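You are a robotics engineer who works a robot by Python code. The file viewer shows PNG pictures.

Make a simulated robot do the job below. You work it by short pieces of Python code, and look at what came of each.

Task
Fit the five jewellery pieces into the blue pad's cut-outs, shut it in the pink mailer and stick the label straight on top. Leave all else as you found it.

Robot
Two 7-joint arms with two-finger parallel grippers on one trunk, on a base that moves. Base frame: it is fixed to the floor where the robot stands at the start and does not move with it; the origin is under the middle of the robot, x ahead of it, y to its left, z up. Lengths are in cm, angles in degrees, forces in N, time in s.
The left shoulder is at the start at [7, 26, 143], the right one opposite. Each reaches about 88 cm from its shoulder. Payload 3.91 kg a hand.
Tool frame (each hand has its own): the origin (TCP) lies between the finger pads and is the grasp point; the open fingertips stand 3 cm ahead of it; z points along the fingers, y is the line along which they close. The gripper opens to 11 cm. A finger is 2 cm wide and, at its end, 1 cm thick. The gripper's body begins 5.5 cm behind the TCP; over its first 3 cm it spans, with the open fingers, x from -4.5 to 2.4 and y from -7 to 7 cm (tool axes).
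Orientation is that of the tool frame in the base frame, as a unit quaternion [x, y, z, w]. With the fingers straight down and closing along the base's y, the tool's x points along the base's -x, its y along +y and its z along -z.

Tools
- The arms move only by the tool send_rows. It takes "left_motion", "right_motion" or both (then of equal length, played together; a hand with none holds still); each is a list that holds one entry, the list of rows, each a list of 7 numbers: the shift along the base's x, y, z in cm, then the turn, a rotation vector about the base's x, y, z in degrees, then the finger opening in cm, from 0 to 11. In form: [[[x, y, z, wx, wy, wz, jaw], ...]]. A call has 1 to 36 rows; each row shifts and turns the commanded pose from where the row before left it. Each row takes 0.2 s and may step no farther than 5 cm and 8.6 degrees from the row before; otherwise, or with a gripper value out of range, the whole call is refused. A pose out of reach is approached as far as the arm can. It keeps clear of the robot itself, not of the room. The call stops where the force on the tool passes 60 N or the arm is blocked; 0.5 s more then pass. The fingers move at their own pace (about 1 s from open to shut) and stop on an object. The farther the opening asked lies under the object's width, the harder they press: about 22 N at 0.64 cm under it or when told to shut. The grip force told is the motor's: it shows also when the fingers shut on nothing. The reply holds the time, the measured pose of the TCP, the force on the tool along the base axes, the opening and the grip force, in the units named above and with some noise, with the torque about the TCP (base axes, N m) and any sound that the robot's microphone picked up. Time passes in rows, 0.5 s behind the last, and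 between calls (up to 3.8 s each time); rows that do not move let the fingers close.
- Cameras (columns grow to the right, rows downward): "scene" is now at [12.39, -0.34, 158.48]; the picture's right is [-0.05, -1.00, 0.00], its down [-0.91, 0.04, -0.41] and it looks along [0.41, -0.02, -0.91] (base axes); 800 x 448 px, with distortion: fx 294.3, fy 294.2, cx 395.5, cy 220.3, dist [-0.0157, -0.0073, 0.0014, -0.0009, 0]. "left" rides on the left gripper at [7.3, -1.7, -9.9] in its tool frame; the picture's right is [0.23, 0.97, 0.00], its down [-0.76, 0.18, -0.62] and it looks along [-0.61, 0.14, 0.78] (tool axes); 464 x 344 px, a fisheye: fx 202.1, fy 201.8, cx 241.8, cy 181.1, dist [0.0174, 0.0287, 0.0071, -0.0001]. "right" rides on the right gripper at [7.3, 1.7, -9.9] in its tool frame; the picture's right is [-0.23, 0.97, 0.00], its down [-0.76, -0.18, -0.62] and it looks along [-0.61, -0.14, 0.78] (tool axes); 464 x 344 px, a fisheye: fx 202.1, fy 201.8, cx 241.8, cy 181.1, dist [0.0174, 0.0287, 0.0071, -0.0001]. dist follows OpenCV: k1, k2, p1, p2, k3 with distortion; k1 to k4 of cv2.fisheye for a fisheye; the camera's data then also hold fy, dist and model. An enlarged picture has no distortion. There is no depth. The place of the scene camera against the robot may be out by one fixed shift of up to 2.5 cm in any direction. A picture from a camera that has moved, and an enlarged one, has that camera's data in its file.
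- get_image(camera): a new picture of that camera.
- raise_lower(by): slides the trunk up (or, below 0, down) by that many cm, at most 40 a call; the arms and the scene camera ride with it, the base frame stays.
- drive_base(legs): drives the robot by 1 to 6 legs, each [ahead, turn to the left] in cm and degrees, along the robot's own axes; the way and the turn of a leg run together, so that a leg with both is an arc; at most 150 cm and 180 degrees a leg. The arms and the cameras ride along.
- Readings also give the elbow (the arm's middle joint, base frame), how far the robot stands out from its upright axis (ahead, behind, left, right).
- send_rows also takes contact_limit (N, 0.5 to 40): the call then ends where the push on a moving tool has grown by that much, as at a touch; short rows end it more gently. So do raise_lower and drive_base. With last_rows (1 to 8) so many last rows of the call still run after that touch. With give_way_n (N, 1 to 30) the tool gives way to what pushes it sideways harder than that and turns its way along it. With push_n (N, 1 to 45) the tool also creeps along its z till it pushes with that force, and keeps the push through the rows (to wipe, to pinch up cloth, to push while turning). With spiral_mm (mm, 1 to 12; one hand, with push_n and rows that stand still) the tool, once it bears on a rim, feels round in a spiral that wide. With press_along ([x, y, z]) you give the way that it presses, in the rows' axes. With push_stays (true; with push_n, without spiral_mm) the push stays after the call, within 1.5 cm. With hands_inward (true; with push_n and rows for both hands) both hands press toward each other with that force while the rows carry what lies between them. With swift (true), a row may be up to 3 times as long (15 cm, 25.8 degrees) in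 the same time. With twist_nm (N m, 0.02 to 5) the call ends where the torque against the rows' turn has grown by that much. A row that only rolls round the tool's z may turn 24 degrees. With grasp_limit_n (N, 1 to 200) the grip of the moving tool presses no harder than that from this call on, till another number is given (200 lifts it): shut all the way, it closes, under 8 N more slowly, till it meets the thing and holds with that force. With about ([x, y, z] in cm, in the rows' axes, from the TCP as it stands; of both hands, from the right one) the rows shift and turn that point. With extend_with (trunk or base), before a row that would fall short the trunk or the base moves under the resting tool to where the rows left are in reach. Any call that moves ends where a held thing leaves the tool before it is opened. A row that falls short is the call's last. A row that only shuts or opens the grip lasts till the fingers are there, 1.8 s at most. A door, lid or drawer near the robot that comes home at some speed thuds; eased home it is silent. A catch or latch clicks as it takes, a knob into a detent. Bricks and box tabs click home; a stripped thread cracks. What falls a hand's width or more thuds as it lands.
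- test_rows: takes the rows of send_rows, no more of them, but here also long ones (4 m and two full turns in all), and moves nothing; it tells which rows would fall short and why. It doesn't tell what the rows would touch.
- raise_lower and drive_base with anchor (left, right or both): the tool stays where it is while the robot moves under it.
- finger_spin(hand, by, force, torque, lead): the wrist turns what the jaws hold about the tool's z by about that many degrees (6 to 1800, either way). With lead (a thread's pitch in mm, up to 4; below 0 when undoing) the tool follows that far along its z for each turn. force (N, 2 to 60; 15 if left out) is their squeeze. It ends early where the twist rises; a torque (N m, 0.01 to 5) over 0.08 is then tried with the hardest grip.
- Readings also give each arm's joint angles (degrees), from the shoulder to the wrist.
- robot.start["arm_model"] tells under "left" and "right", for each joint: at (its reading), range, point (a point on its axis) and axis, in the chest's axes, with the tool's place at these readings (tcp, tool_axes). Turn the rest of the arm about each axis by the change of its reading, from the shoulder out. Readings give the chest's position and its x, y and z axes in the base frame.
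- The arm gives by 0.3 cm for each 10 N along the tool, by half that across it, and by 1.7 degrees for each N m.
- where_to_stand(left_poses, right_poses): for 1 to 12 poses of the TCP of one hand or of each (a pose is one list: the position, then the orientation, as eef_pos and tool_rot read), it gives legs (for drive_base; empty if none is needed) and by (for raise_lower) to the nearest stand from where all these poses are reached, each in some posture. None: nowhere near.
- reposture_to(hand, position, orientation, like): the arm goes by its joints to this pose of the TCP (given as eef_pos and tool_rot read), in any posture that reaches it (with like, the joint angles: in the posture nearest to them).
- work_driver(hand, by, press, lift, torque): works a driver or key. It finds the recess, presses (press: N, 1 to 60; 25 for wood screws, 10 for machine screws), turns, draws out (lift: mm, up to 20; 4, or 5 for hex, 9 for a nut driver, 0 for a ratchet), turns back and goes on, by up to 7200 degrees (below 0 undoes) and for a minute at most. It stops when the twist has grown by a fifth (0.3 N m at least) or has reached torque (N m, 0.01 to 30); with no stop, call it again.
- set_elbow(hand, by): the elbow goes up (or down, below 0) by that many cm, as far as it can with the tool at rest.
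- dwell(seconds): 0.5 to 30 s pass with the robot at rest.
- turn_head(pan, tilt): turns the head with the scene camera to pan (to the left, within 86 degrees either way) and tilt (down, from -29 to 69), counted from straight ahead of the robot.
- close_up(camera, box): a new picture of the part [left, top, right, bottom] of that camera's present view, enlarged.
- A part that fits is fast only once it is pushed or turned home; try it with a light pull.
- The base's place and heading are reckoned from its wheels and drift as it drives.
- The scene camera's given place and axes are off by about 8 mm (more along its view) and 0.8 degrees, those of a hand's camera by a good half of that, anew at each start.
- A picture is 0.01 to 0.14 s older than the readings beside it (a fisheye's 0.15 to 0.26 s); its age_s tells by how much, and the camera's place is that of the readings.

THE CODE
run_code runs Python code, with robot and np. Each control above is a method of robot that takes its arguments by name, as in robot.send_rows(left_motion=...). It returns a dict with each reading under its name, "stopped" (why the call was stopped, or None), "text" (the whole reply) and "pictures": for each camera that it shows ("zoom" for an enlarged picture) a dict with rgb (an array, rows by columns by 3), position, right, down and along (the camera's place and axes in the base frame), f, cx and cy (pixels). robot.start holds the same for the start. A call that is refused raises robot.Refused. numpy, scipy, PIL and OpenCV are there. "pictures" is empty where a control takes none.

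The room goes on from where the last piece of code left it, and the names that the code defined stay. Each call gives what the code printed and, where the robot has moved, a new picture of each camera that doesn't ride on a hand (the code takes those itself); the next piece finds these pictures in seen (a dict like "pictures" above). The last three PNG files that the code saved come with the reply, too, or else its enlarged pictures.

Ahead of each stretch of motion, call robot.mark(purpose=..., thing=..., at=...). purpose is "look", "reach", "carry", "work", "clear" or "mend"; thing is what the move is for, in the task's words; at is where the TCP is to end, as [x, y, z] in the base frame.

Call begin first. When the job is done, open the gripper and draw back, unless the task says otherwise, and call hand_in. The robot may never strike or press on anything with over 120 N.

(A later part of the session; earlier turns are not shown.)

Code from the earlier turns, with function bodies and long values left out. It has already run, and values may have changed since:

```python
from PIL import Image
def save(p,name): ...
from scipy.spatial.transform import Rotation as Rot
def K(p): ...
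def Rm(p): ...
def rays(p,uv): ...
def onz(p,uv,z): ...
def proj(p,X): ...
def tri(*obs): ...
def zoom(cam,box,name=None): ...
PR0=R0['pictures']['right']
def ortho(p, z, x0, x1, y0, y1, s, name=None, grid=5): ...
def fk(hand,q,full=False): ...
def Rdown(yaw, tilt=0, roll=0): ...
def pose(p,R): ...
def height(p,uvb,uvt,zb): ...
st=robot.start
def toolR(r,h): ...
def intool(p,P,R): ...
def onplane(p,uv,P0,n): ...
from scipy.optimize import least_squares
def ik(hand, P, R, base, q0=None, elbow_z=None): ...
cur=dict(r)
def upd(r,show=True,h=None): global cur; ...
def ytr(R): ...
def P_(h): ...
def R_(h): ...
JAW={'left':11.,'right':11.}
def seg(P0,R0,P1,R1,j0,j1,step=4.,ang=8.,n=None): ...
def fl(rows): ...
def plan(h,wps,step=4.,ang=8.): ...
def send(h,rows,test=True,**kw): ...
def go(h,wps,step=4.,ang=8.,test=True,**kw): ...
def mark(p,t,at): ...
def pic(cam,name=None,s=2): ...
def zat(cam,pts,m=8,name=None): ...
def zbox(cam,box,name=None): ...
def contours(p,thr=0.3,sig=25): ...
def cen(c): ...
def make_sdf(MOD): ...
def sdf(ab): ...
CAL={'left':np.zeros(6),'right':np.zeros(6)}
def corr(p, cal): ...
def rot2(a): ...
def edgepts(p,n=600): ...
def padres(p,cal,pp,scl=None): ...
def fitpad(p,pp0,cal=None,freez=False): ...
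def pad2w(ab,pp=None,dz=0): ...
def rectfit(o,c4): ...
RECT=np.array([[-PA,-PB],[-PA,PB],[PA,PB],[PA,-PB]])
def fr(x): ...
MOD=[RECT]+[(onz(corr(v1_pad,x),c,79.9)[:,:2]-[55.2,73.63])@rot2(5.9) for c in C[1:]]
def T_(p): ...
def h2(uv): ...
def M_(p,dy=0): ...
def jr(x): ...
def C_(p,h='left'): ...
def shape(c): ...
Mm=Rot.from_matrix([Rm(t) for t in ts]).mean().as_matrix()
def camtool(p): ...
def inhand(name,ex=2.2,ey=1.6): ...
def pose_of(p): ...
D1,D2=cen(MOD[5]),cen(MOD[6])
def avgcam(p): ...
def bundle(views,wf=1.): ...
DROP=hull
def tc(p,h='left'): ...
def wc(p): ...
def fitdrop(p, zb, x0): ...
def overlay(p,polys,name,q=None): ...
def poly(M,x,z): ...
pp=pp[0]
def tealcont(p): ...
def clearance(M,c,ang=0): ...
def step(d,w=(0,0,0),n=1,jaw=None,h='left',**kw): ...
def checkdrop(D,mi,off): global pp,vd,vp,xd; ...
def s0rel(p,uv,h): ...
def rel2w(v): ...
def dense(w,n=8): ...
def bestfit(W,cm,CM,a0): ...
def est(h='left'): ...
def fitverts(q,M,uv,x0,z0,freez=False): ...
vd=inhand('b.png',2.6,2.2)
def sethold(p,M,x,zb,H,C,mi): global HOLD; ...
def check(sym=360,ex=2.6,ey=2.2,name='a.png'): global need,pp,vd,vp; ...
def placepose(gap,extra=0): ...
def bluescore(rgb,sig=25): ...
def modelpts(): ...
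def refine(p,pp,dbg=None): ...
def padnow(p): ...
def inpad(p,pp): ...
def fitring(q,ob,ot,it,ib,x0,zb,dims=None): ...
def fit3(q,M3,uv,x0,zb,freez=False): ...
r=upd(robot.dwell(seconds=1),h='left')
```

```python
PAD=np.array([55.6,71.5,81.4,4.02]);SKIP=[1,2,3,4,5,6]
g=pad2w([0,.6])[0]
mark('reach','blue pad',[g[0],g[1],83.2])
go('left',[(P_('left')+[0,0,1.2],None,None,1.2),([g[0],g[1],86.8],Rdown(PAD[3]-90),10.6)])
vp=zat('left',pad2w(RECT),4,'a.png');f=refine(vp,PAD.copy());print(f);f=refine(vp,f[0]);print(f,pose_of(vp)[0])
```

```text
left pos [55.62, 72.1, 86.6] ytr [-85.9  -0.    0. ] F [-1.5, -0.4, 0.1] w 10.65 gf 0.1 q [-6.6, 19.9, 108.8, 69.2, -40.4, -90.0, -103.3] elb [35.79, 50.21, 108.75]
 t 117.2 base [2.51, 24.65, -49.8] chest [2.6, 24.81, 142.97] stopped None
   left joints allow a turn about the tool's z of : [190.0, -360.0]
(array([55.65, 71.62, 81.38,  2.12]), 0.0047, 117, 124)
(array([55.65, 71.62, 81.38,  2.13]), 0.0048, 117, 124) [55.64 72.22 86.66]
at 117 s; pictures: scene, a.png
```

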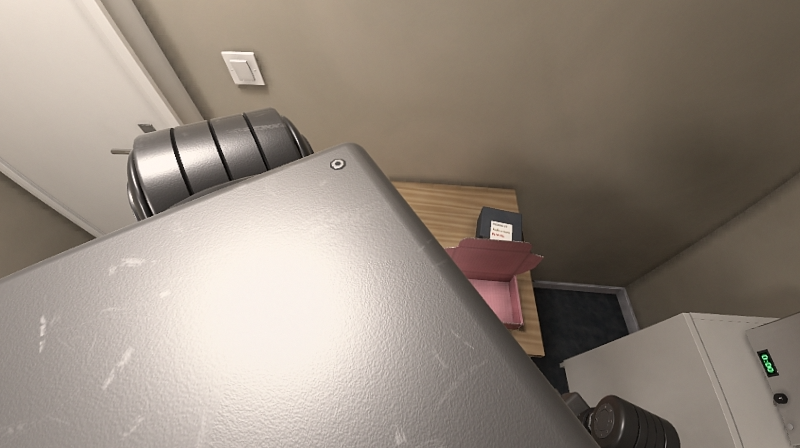

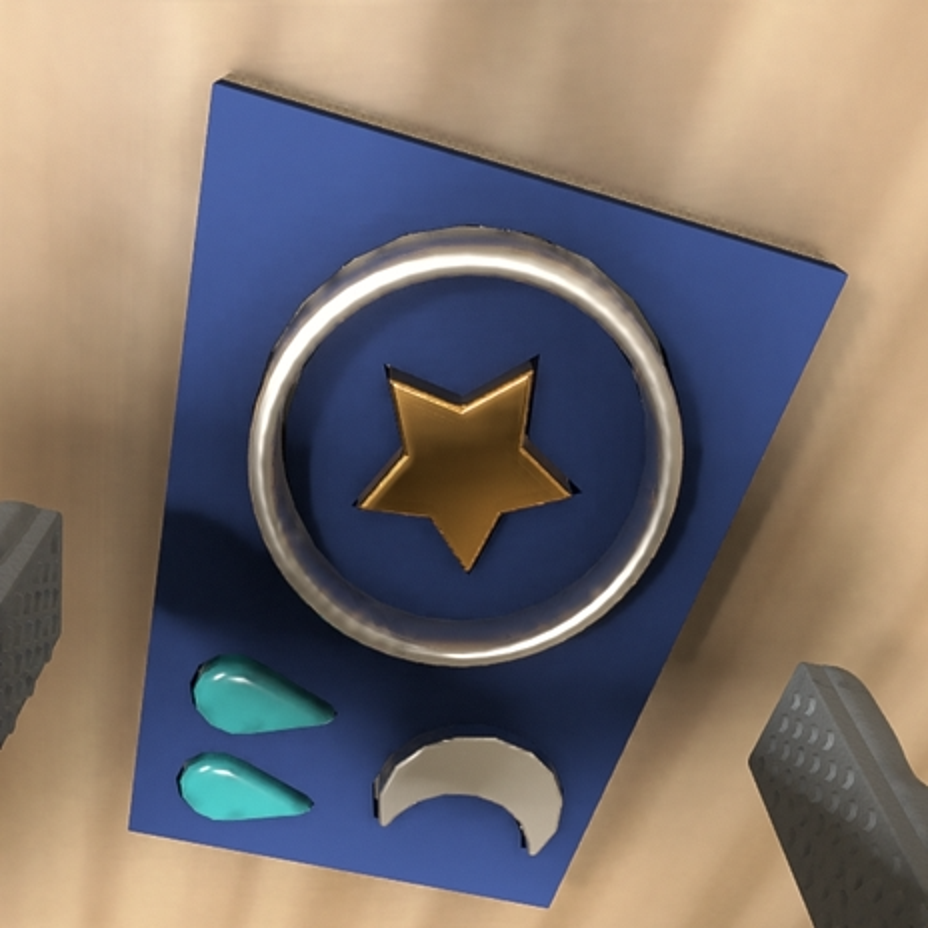

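```python
r=upd(robot.dwell(seconds=.5),h='left')
vp=zat('left',pad2w(RECT),4);f=refine(vp,PAD.copy());f=refine(vp,f[0]);print(f);PAD=f[0]
z=zat('left',pad2w(np.vstack([MOD[5],MOD[6]])),5)
overlay(z,[(poly(DROP,[*pad2w(D)[0,:2],PAD[3]],PAD[2]+.02),'yellow') for D in (D1,D2)],'a.png')
```

```text
left pos [55.53, 72.1, 86.69] ytr [-86.  -0.   0.] F [0.6, 0.1, 0.6] w 10.65 gf 0.2 q [-6.5, 20.0, 108.9, 69.2, -40.5, -90.1, -103.4] elb [35.77, 50.21, 108.63]
 t 117.7 base [2.51, 24.65, -49.8] chest [2.6, 24.79, 142.97] stopped None
   left_mean force : [-0.24, -0.3, 0.05]
   right_mean force : [0.15, -0.21, -0.37]
(array([55.66, 71.46, 81.44,  4.09]), 0.0044, 80, 83)
at 118 s; pictures: scene, a.png
```

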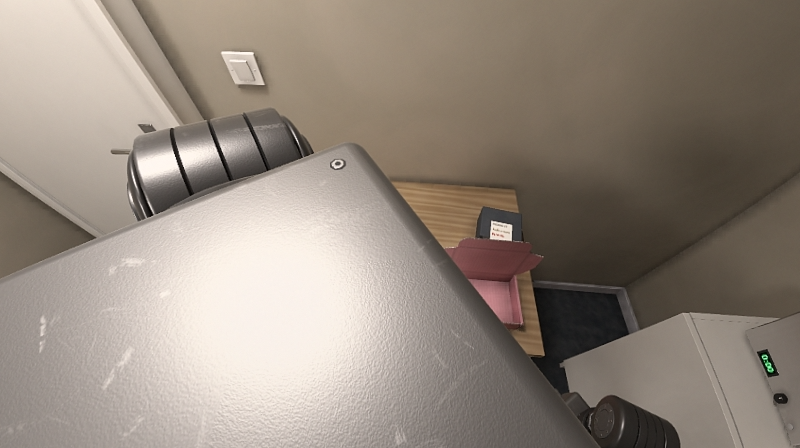

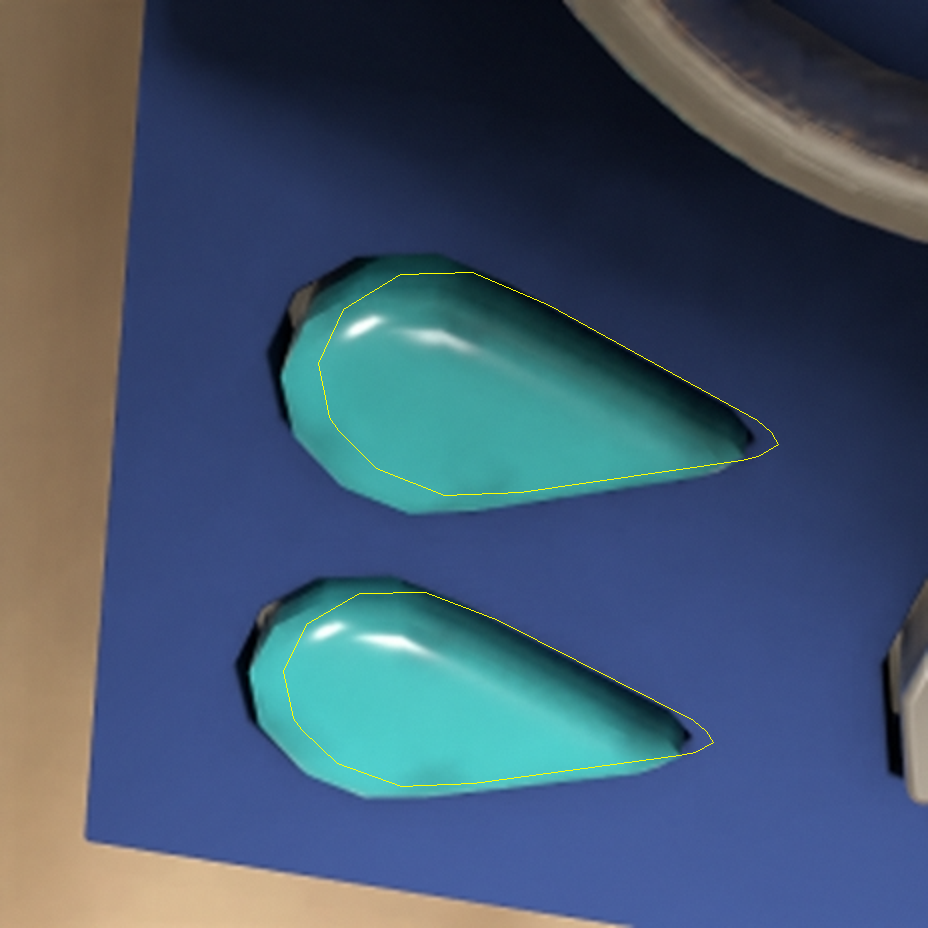

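```python
go('left',[([55.5,72.1,83.25],None,10.2,1.2)],contact_limit=6)
send('left',[[0,0,0,0,0,0,7.5]],test=False,grasp_limit_n=20)
zg=inhand('a.png',7,5.5)
if 8.3<cur['left_gripper_width']<9.1:
    mark('carry','blue pad',[46,4,83.6])
    go('left',[(P_('left')+[0,0,1],None,None,.5),([56,66,89.5],None,None,1.5)])
    r=upd(robot.dwell(seconds=.5),h='left');print(r['left_torque'])
    zg2=inhand('b.png',7,5.5)
```

```text
left pos [55.36, 72.11, 83.21] ytr [-85.9  -0.    0. ] F [0.9, -1.3, 0.1] w 10.22 gf 0.0 q [-9.9, 20.1, 103.6, 61.7, -36.9, -81.7, -102.4] elb [34.49, 51.25, 108.96]
 t 119.5 base [2.51, 24.65, -49.8] chest [2.61, 24.8, 142.97] stopped None
   left joints allow a turn about the tool's z of : [210.0, -360.0]
left pos [55.37, 72.12, 83.19] ytr [-85.9  -0.    0. ] F [-0.4, -0.6, 0.4] w 8.74 gf 22.1 q [-9.9, 20.2, 103.5, 61.5, -36.8, -81.6, -102.4] elb [34.81, 51.59, 109.21]
 t 120.2 base [2.51, 24.65, -49.8] chest [2.6, 24.78, 142.97] stopped None
   left_mean force : [-0.14, 0.21, 0.27]
   right_mean force : [0.31, -0.23, -0.06]
   left joints allow a turn about the tool's z of : [210.0, -360.0]
left pos [56.2, 65.99, 89.54] ytr [-85.9  -0.    0. ] F [0.3, 0.5, -0.4] w 8.74 gf 21.8 q [2.6, 14.7, 109.7, 84.8, -44.2, -100.6, -101.6] elb [36.74, 43.76, 107.12]
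 t 122.3 base [2.51, 24.65, -49.8] chest [2.62, 24.57, 142.83] stopped None
   left joints allow a turn about the tool's z of : [100.0, -360.0]
left pos [56.26, 65.89, 89.56] ytr [-85.9  -0.    0. ] F [0.2, -1.3, -1.9] w 8.74 gf 22.2 q [2.7, 14.7, 109.7, 84.8, -44.2, -100.7, -101.7] elb [36.97, 43.71, 107.1]
 t 122.8 base [2.51, 24.65, -49.8] chest [2.62, 24.59, 142.83] stopped None
   left_mean force : [-0.33, -0.06, -1.2]
   right_mean force : [0.08, -0.04, -0.29]
[-0.04, -0.01, 0.01]
at 123 s; pictures: scene, a.png, b.png
```

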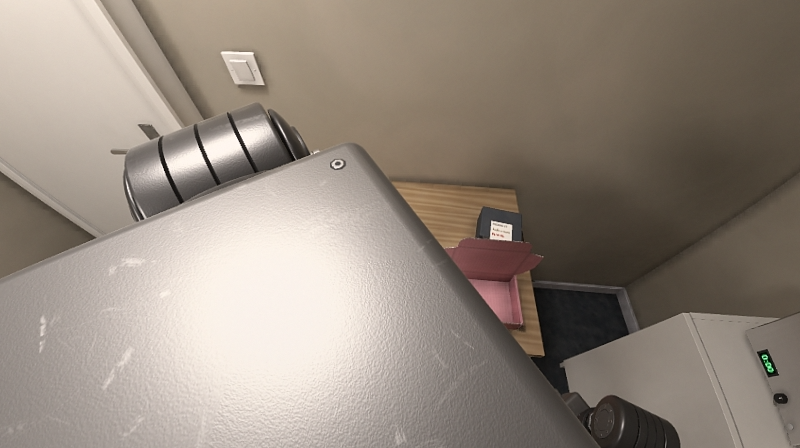

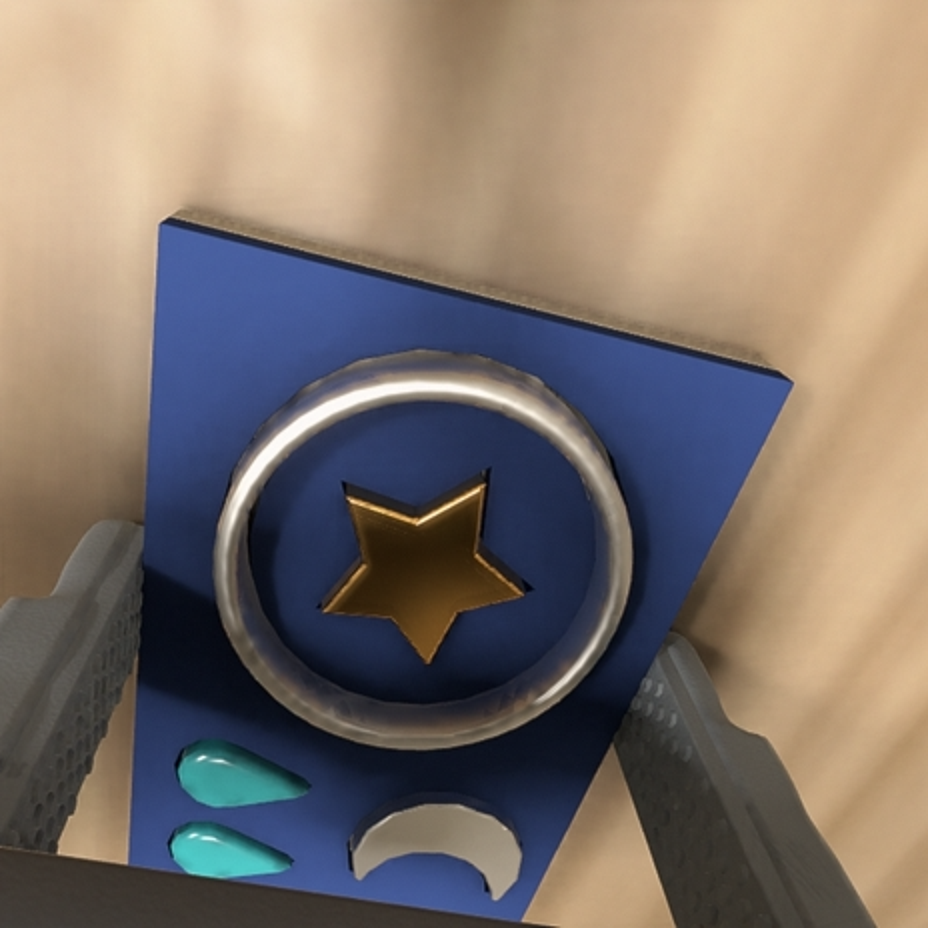

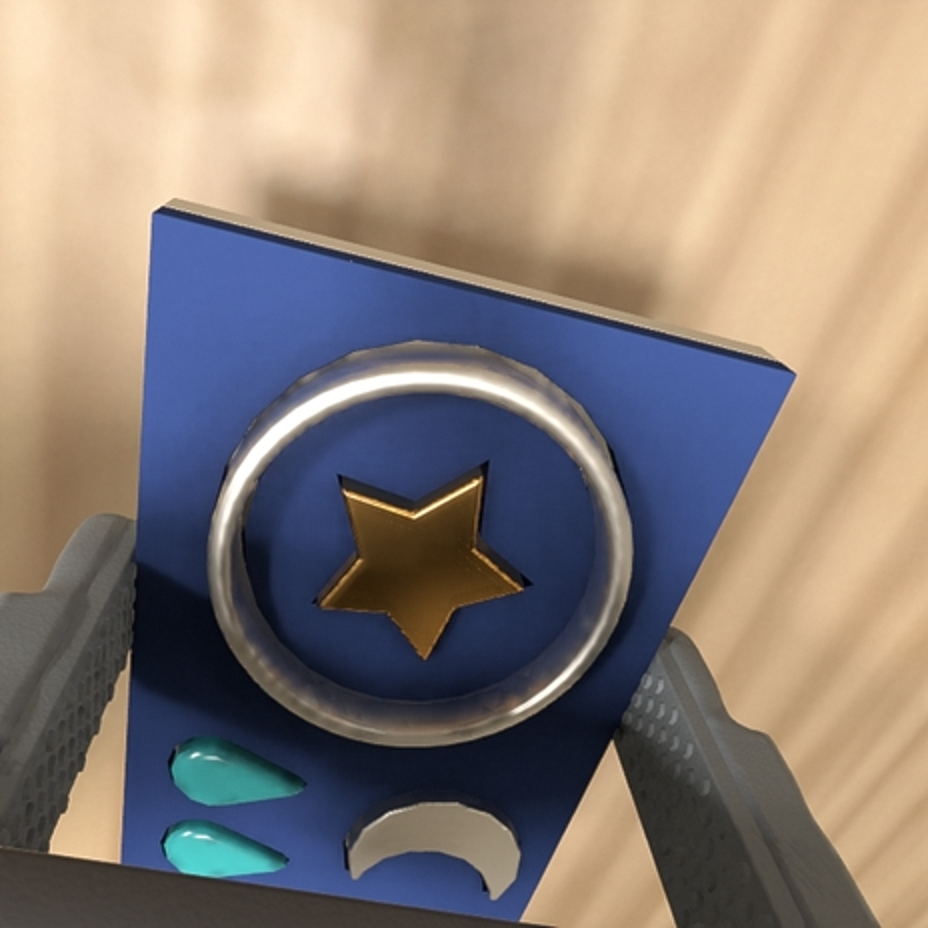

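```python
r=upd(robot.drive_base(legs=[[0,36]],anchor='left'))
r=upd(robot.turn_head(pan=-10,tilt=62),show=False)
PLx=pic('left','a.png');PRx=pic('right','b.png')
```

```text
left pos [55.46, 66.87, 89.56] ytr [-84.7   0.1  -0.2] F [-0.3, 0.3, -1.7] w 8.74 gf 21.9 q [16.1, 9.3, 48.6, 78.7, -43.3, -98.8, -78.1] elb [28.98, 54.32, 108.1]
right pos [34.66, 8.72, 94.39] ytr [-12.9  -0.    0.2] F [-0.6, -0.2, -0.7] w 11.0 gf 0.0 q [-0.3, 0.5, -32.5, 111.7, 1.2, -111.1, 31.6] elb [6.17, -1.33, 104.86]
 t 128.9 base [2.43, 24.74, -12.6] chest [2.62, 24.62, 142.83] stopped None
at 131 s; pictures: scene, a.png, b.png
```

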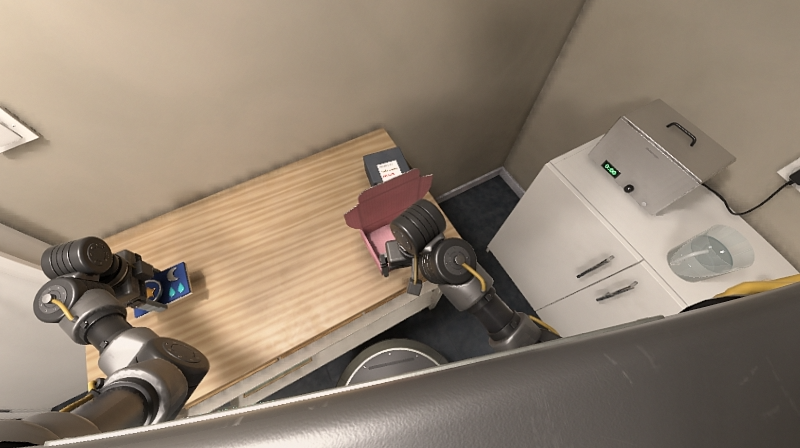

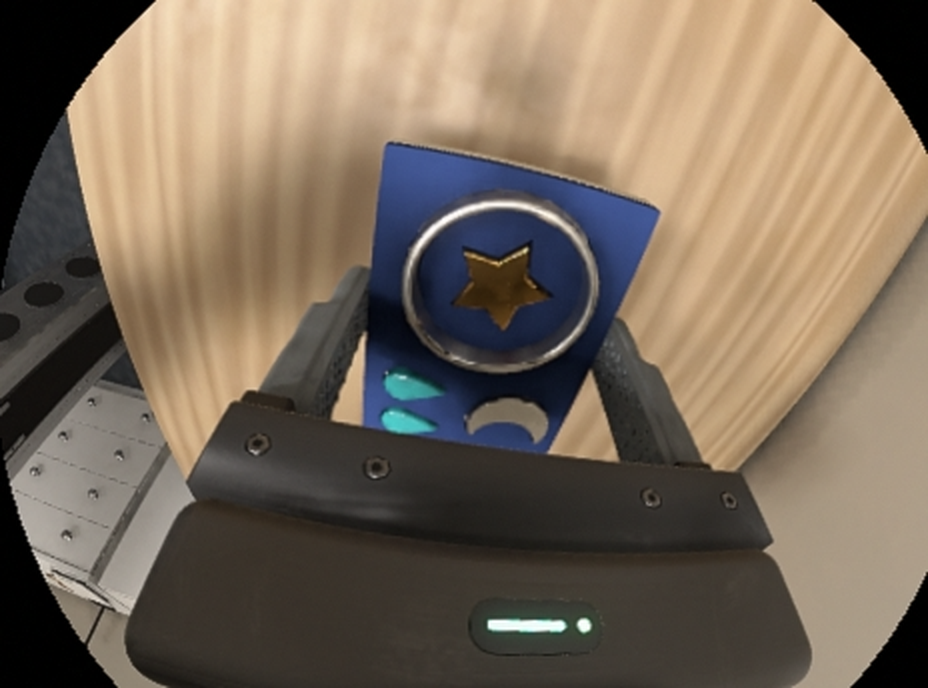

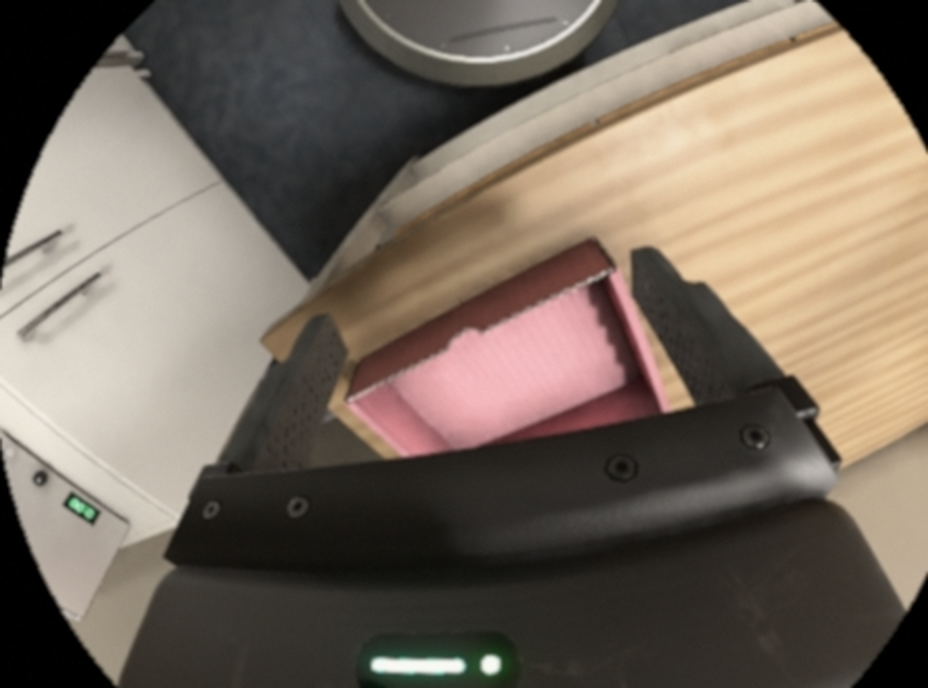

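```python
def resample(h,wps,n):
    Ps=[P_(h)];Rs=[R_(h)];Js=[JAW[h]]
    for w in wps:
        Ps.append(Ps[-1] if w[0] is None else np.asarray(w[0],float));Rs.append(Rs[-1] if len(w)<2 or w[1] is None else w[1]);Js.append(Js[-1] if len(w)<3 or w[2] is None else w[2])
    L=np.r_[0,np.cumsum([max(1e-3,np.linalg.norm(Ps[i+1]-Ps[i])/4,np.degrees((Rs[i+1]*Rs[i].inv()).magnitude())/8) for i in range(len(wps))])]
    out=[];Pp,Rp=Ps[0],Rs[0]
    for s in np.linspace(0,L[-1],n+1)[1:]:
        i=min(np.searchsorted(L,s-1e-9)-1,len(wps)-1);t=(s-L[i])/(L[i+1]-L[i])
        P=Ps[i]+t*(Ps[i+1]-Ps[i]);R=Rot.from_rotvec((Rs[i+1]*Rs[i].inv()).as_rotvec()*t)*Rs[i]
        out.append([*(P-Pp),*np.degrees((R*Rp.inv()).as_rotvec()),Js[i+1]]);Pp,Rp=P,R
    return out
def send2(lr,rr,test=True,**kw):
    if test:
        t=robot.test_rows(left_motion=fl(lr),right_motion=fl(rr))['text']
        if 'every row' not in t: print('NOT SENT:',t);raise RuntimeError(t)
    r=robot.send_rows(left_motion=fl(lr),right_motion=fl(rr),**kw);JAW['left']=lr[-1][6];JAW['right']=rr[-1][6]
    return upd(r)
def tst(lr=None,rr=None):
    kw={}
    if lr: kw['left_motion']=fl(lr)
    if rr: kw['right_motion']=fl(rr)
    print(robot.test_rows(**kw)['text'])
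PRx['P']=P_('right');PRx['R']=R_('right')
zrf1=zbox('right',[135,145,195,205]);zrf2=zbox('right',[295,110,355,170]);zr_b1=zbox('right',[165,110,345,235])
lr=resample('left',[([55,45,89.8],Rdown(-85)),([47,24,89.8],Rdown(-85))],16)
rr=resample('right',[([40,-6,95],Rdown(40)),([44,-19,96],Rdown(75))],16)
send2(lr,rr)
PLx=pic('left','a.png');PRy=pic('right','b.png')
sb=zbox('scene',[300,140,470,300],'c.png')
```

```text
NOT SENT: right hand would fall short: row 2, 3, 4, 5, 6, 7, 8, 9, 10, 11, 12, 13, 14, 15, 16 (row 2: the arm would meet the robot's body; short by 0.8 cm and 3.0 degrees; another posture of the arm reaches the last pose; with extend_with the robot looks for a place from which the rows are in reach)
Traceback (most recent call last):
  File "code88", line 28, in <module>
    send2(lr,rr)
    ~~~~~^^^^^^^
  File "code88", line 16, in send2
    if 'every row' not in t: print('NOT SENT:',t);raise RuntimeError(t)
                                                  ^^^^^^^^^^^^^^^^^^^^^
RuntimeError: right hand would fall short: row 2, 3, 4, 5, 6, 7, 8, 9, 10, 11, 12, 13, 14, 15, 16 (row 2: the arm would meet the robot's body; short by 0.8 cm and 3.0 degrees; another posture of the arm reaches the last pose; with extend_with the robot looks for a place from which the rows are in reach)
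at 131 s; pictures: scene, 430_zoom.png, 431_zoom.png, 432_zoom.png
```

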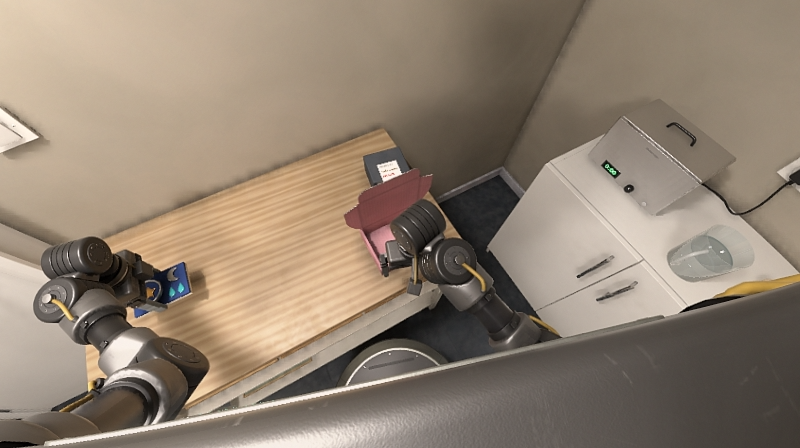

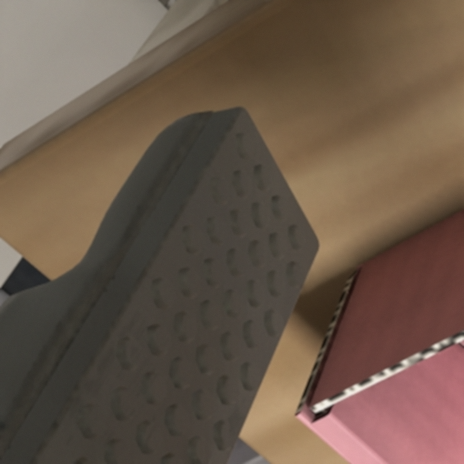

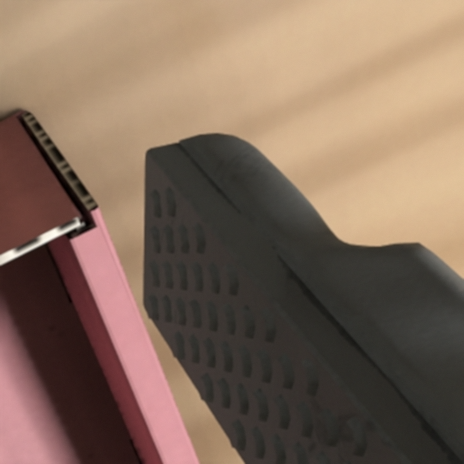

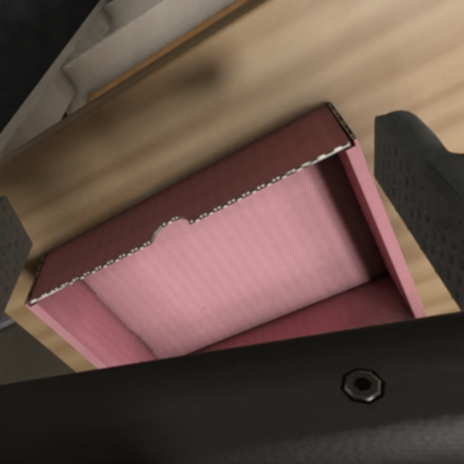

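```python
def base(): return (cur['chest position'][0],cur['chest position'][1],cur['robot x, y, heading'][2]-.15,cur['chest position'][2])
def jpath(h,q1,n=8):
    q0=np.array(cur[h+'_joint angles']);b=base();B=Rot.from_euler('z',b[2],degrees=True);o=np.array([b[0],b[1],b[3]])
    for t in np.linspace(0,1,n+1):
        q=q0+t*(q1-q0);p,T,pts=fk(h,q,True);print((B.apply(p)+o).round(1),ytr(B*Rot.from_matrix(T)),'elb',(B.apply(pts[3])+o).round(0),q[4:].round(0))
qr,e,el=ik('right',[45,-19,100],Rdown(78),base(),q0=[20,45,-50,90,-30,-80,-30],elbow_z=121);print(qr,e,el)
jpath('right',qr)
for yaw,P in ((80,[52,-7,98]),(20,[50,-5.5,98]),(-35,[50,-3,98])):
    print(ik('right',P,Rdown(yaw),base(),q0=qr,elbow_z=121))
for yaw,P in ((-75,[51,16,98]),(-15,[49,14,98]),(45,[50,12,98])):
  for ez,q0 in ((None,[30,-10,-30,80,0,-100,0]),(119,[50,10,-70,80,40,-80,0])):
    print('L',ik('left',P,Rdown(yaw),base(),q0=q0,elbow_z=ez))
tr=[T_(p) for p in (zrf1,)]+[intool(PR0,np.array(st['right_eef_pos']),toolR(st,'right'))]
for t in tr: print(t['position'])
MNTR=dict(position=np.array([7.25,1.7,-9.86]),right=Mm[0]*[-1,1,-1],down=Mm[1]*[1,-1,1],along=Mm[2]*[1,-1,1]);print(MNTR,tr[0]['right'],tr[0]['down'])
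def MR_(p): q=dict(p);q.update(MNTR);return q
FR=[(zrf1,(244,107),[.955,-5.56,3]),(zrf1,(319,246),[-.955,-5.56,3]),(zrf2,(147,150),[.955,5.56,3]),(zrf2,(143,305),[-.955,5.56,3])]
def f(x):
    out=[]
    for p,uv,X in FR:
        q=corr(MR_(p),x);out.append(np.cross(rays(q,uv)[0],X-q['position'])/.04)
    return np.r_[np.concatenate(out),x[:3]/.5,x[3:]/.3]
s=least_squares(f,np.zeros(6));CAL['right']=s.x;print(s.x,s.fun[:12])
```

```text
[ 62.63  41.69 -75.96  87.21 -84.   -19.82  41.11] 0.030178847333973198 [ 25.07 -30.71 129.59]
[34.7  8.5 94.3] [-13.1   0.1   0.2] elb [  6.  -2. 105.] [   1. -111.   32.]
[41.6  7.4 95.4] [ 2.5 14.9 -5.4] elb [ 11.  -6. 106.] [  -9. -100.   33.]
[47.   7.1 96.6] [ 21.   24.2 -13.5] elb [ 14. -10. 107.] [-20. -88.  34.]
[50.5  6.6 97.3] [ 40.4  27.  -21.9] elb [ 18. -14. 110.] [-31. -77.  35.]
[52.3  4.9 97.2] [ 57.2  24.2 -26.6] elb [ 21. -18. 113.] [-41. -65.  36.]
[52.5  1.3 96.6] [ 69.2  18.3 -25.9] elb [ 23. -21. 117.] [-52. -54.  38.]
[51.4 -4.3 96.4] [ 76.4  11.6 -20.2] elb [ 25. -25. 121.] [-63. -43.  39.]
[ 48.9 -11.4  97.3] [ 79.2   5.4 -11. ] elb [ 25. -28. 125.] [-73. -31.  40.]
[ 45. -19. 100.] [78.  0. -0.] elb [ 25. -31. 130.] [-84. -20.  41.]
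(array([ 64.02,  21.69, -77.45,  71.26, -84.  , -23.42,  42.8 ]), np.float64(0.022111218629643308), array([ 33.23, -20.52, 127.55]))
(array([ 64.12,  22.7 , -80.32,  78.33, -84.  , -23.04, 109.52]), np.float64(0.0226271829933929), array([ 32.9 , -21.07, 127.55]))
(array([ 64.64,  20.02, -81.84,  78.66, -84.  , -23.03, 167.84]), np.float64(0.023223322814689897), array([ 33.83, -19.53, 127.55]))
L (array([  20.32,  -13.21,  -22.28,   85.72,  -11.29, -109.88,  -26.06]), np.float64(0.00044010067173571617), array([ 28.04,  35.45, 109.54]))
L (array([  31.23,   -5.47,  -53.74,   79.08,   61.08, -115.  ,  -70.11]), np.float64(0.015798022630661348), array([ 34.3 ,  37.81, 111.79]))
L (array([  21.62,  -10.82,  -35.76,   85.81,   12.49, -109.97,   23.02]), np.float64(0.00036592750466972717), array([ 28.75,  36.22, 109.53]))
L (array([  30.8 ,   -7.11,  -56.58,   79.32,   60.77, -115.  ,   -6.49]), np.float64(0.01779961229161043), array([ 33.61,  36.78, 111.74]))
L (array([  27.53,  -11.58,  -45.17,   77.83,   38.03, -109.19,   66.54]), np.float64(0.0009834918278106763), array([ 31.44,  34.71, 111.37]))
L (array([  35.06,  -11.68,  -58.96,   68.54,   74.26, -115.  ,   41.55]), np.float64(0.017521444844172826), array([ 34.66,  33.45, 113.87]))
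[ 7.24  1.76 -9.77]
[ 7.26  1.68 -9.72]
{'position': array([ 7.25,  1.7 , -9.86]), 'right': array([-0.23,  0.97, -0.  ]), 'down': array([-0.76, -0.18, -0.62]), 'along': array([-0.61, -0.14,  0.78])} [-0.23  0.97 -0.  ] [-0.76 -0.18 -0.62]
[ 0.15 -0.05  0.42  0.03  0.02  0.19] [ 0.24 -0.08  0.07 -0.44  0.56  0.05  0.33  0.07  0.14 -0.31 -0.59 -0.02]
at 131 s; pictures: none, as the robot has not moved
```

```python
for tl in (12,18,25):
    rr=resample('right',[([37,3,93.5],Rdown(-10,tl)),([42,-8,94],Rdown(30,tl)),([46,-19,96],Rdown(75,tl))],16)
    tst(None,rr)
    rr=resample('right',[([37,3,93.5],Rdown(-10,tl)),([42,-8,94],Rdown(30,tl)),([46,-19,96],Rdown(75,tl)),([52,-8,101],Rdown(80,tl)),([52,-8,97.5],),([49,-5.5,97.5],Rdown(20,tl)),([49.5,-2.5,97.5],Rdown(-35,tl)),([49.5,-2.5,101],)],36)
    tst(None,rr)
    l2=resample('left',[([55,45,89.8],Rdown(-85)),([47,24,89.8],Rdown(-85)),([46,4,89.8],),([46,4,83.5],),([46,4,90],),([46,18,101],Rdown(-75,tl)),([51,17,101],),([51,17,97.5],),([48,14,97.5],Rdown(-15,tl)),([49,11,97.5],Rdown(45,tl)),([49,11,101],)],36)
    tst(l2)
```

```text
every row is in reach
right hand would fall short: row 29, 30, 31, 32, 33, 34, 35, 36 (row 29: the arm would meet the robot's body; short by 0.4 cm and 7.0 degrees; another posture of the arm reaches the last pose; with extend_with the robot looks for a place from which the rows are in reach)
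left hand would fall short: row 12, 13, 14, 15, 16, 17, 18, 19, 22, 26, 31, 32, 33, 34, 35, 36 (row 12: the arm would meet the robot's body; short by 4.6 cm and 0.0 degrees; another posture of the arm reaches the last pose; with extend_with the robot looks for a place from which the rows are in reach)
every row is in reach
every row is in reach
left hand would fall short: row 12, 13, 14, 15, 16, 17, 18, 19, 22, 31, 32, 33, 34, 35, 36 (row 12: the arm would meet the robot's body; short by 4.6 cm and 0.0 degrees; another posture of the arm reaches the last pose; with extend_with the robot looks for a place from which the rows are in reach)
right hand would fall short: row 7 (row 7: the arm would meet the robot's body; short by 1.4 cm and 5.0 degrees; another posture of the arm reaches the last pose; with extend_with the robot looks for a place from which the rows are in reach)
right hand would fall short: row 35, 36 (row 35: joint 5, 7 at its end (1 is at the shoulder); short by 0.4 cm and 7.0 degrees; another posture of the arm reaches the last pose; with extend_with the robot looks for a place from which the rows are in reach)
left hand would fall short: row 12, 13, 14, 15, 16, 17, 18, 19, 20, 22, 23, 24, 25, 26, 27, 28, 29, 30, 31, 32, 33, 34, 35, 36 (row 12: the arm would meet the robot's body; short by 4.6 cm and 0.0 degrees; the last pose is in reach with the trunk moved by -10.0 cm; with extend_with the robot looks for a place from which the rows are in reach)
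at 131 s; pictures: scene
```

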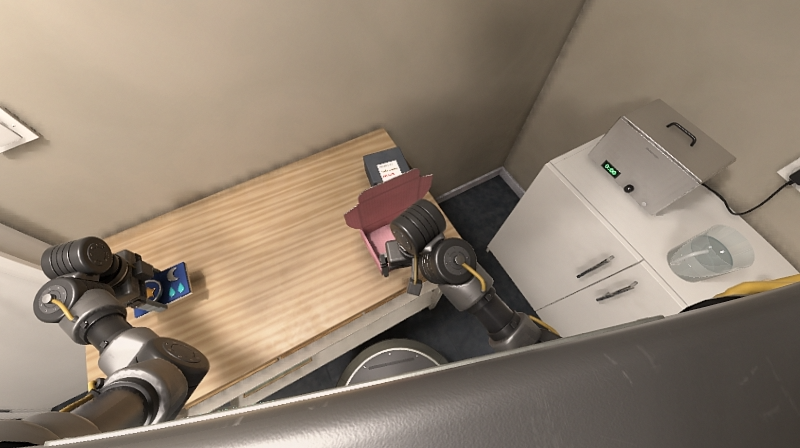

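```python
tl=18
rr=resample('right',[([37,3,93.5],Rdown(-10,tl),4),([42,-8,94],Rdown(30,tl)),([46,-19,96],Rdown(75,tl))],16)
send2(lr+[[0]*6+[7.5]],rr+[[0]*6+[4]])
PLx=pic('left','a.png');PRy=pic('right','b.png')
sb=zbox('scene',[300,140,470,300],'c.png')
```

```text
left pos [46.85, 24.14, 89.77] ytr [-84.7   0.1  -0.2] F [-0.3, -0.1, -0.5] w 8.74 gf 22.1 q [7.9, -8.5, -11.8, 90.3, -33.0, -101.8, -26.6] elb [21.84, 40.66, 106.15]
right pos [45.95, -19.04, 96.03] ytr [74.8 18.   0. ] F [-0.2, -0.1, 0.3] w 4.01 gf 0.0 q [23.1, -3.8, 25.7, 86.2, 10.4, -112.3, -119.4] elb [20.99, -4.85, 109.34]
 t 135.5 base [2.43, 24.74, -12.7] chest [2.61, 24.6, 142.81] stopped None
   left joints allow a turn about the tool's z of : [10.0, -270.0]
   right joints allow a turn about the tool's z of : [80.0, -80.0]
at 136 s; pictures: scene, a.png, b.png, c.png
```

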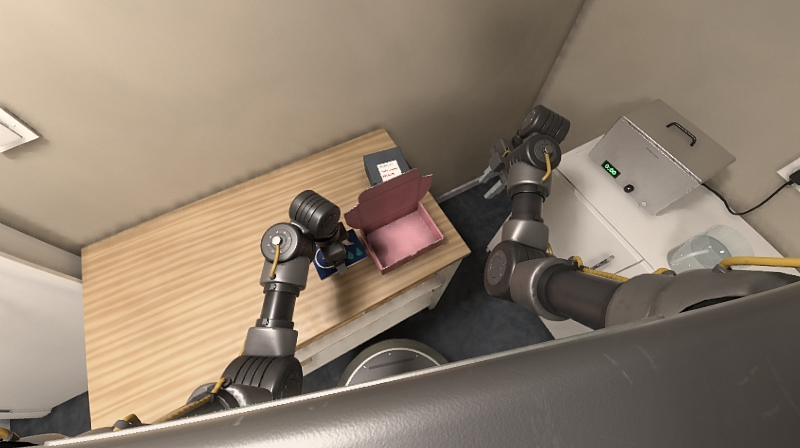

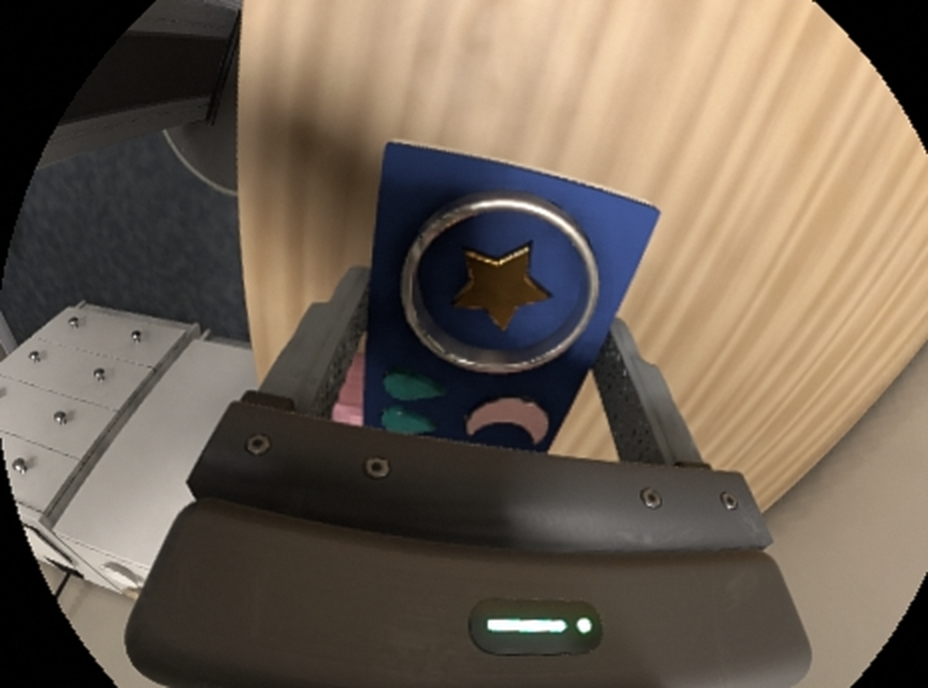

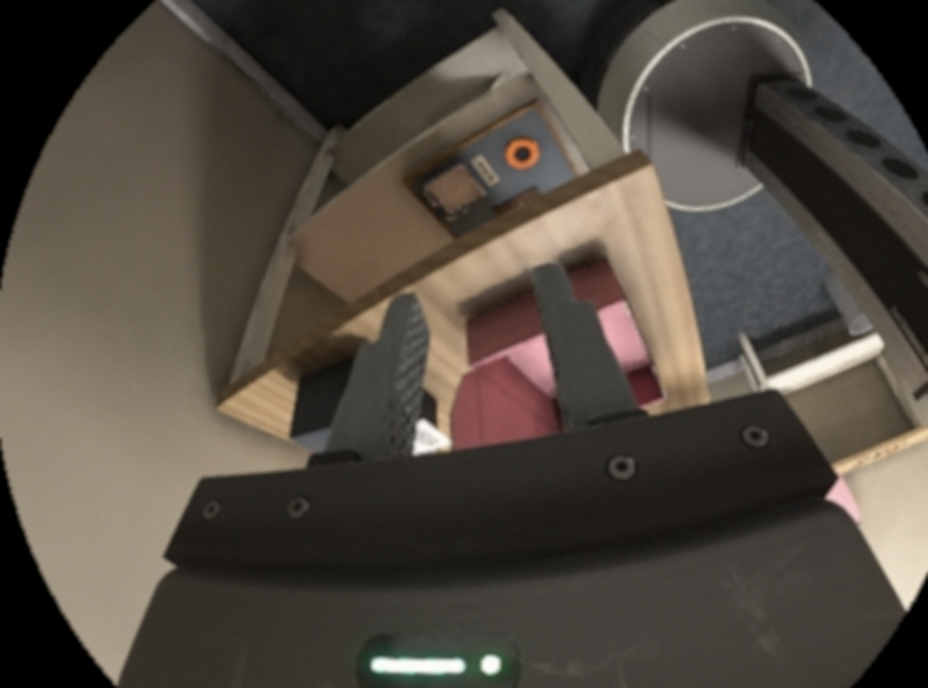

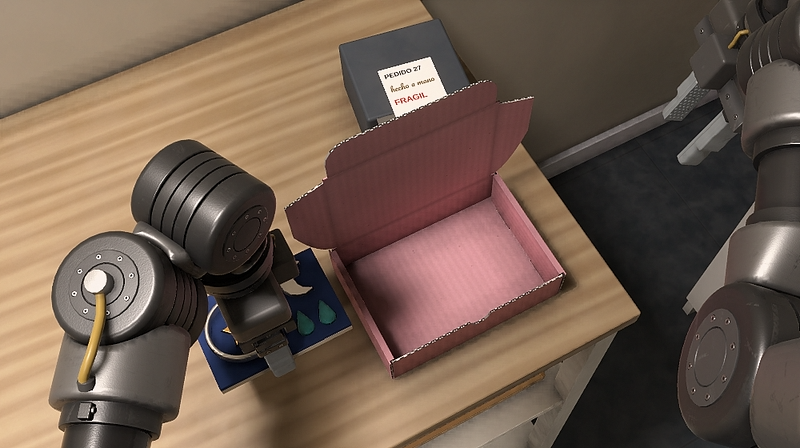

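```python
sB=zbox('scene',[335,162,455,280],'a.png')
sP=zbox('scene',[308,225,375,285],'b.png')
sF=zbox('scene',[472,160,512,204],'c.png')
rB=zbox('right',[205,115,345,235])
lP=zbox('left',[150,60,340,235])
```

```text
at 136 s; pictures: a.png, b.png, c.png
```

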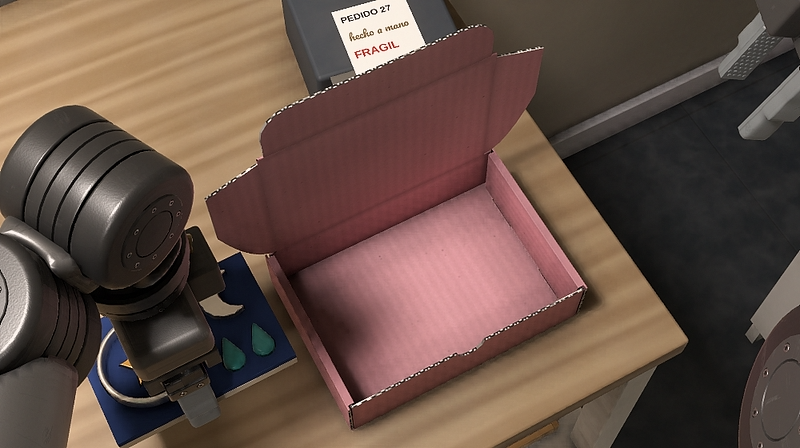

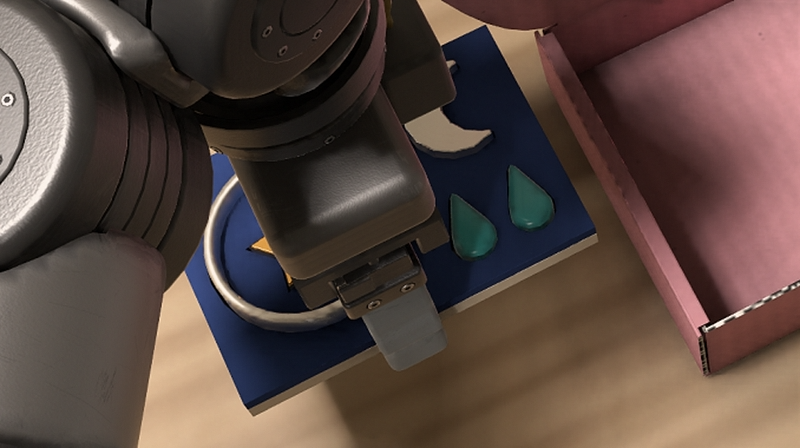

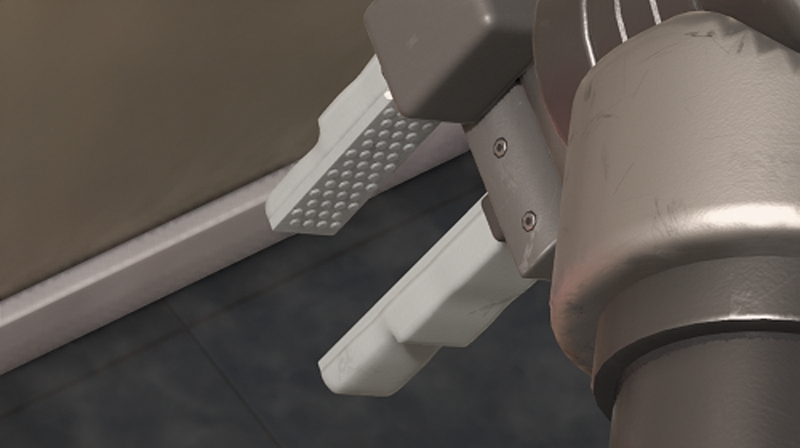

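```python
def show(p,name):
    I=Image.fromarray(p['rgb']);I=I.resize((I.width*2,I.height*2),Image.BICUBIC);I.save(name)
show(rB,'a.png');show(zr_b1,'b.png');show(sB,'c.png')
```

```text
at 136 s; pictures: a.png, b.png, c.png
```

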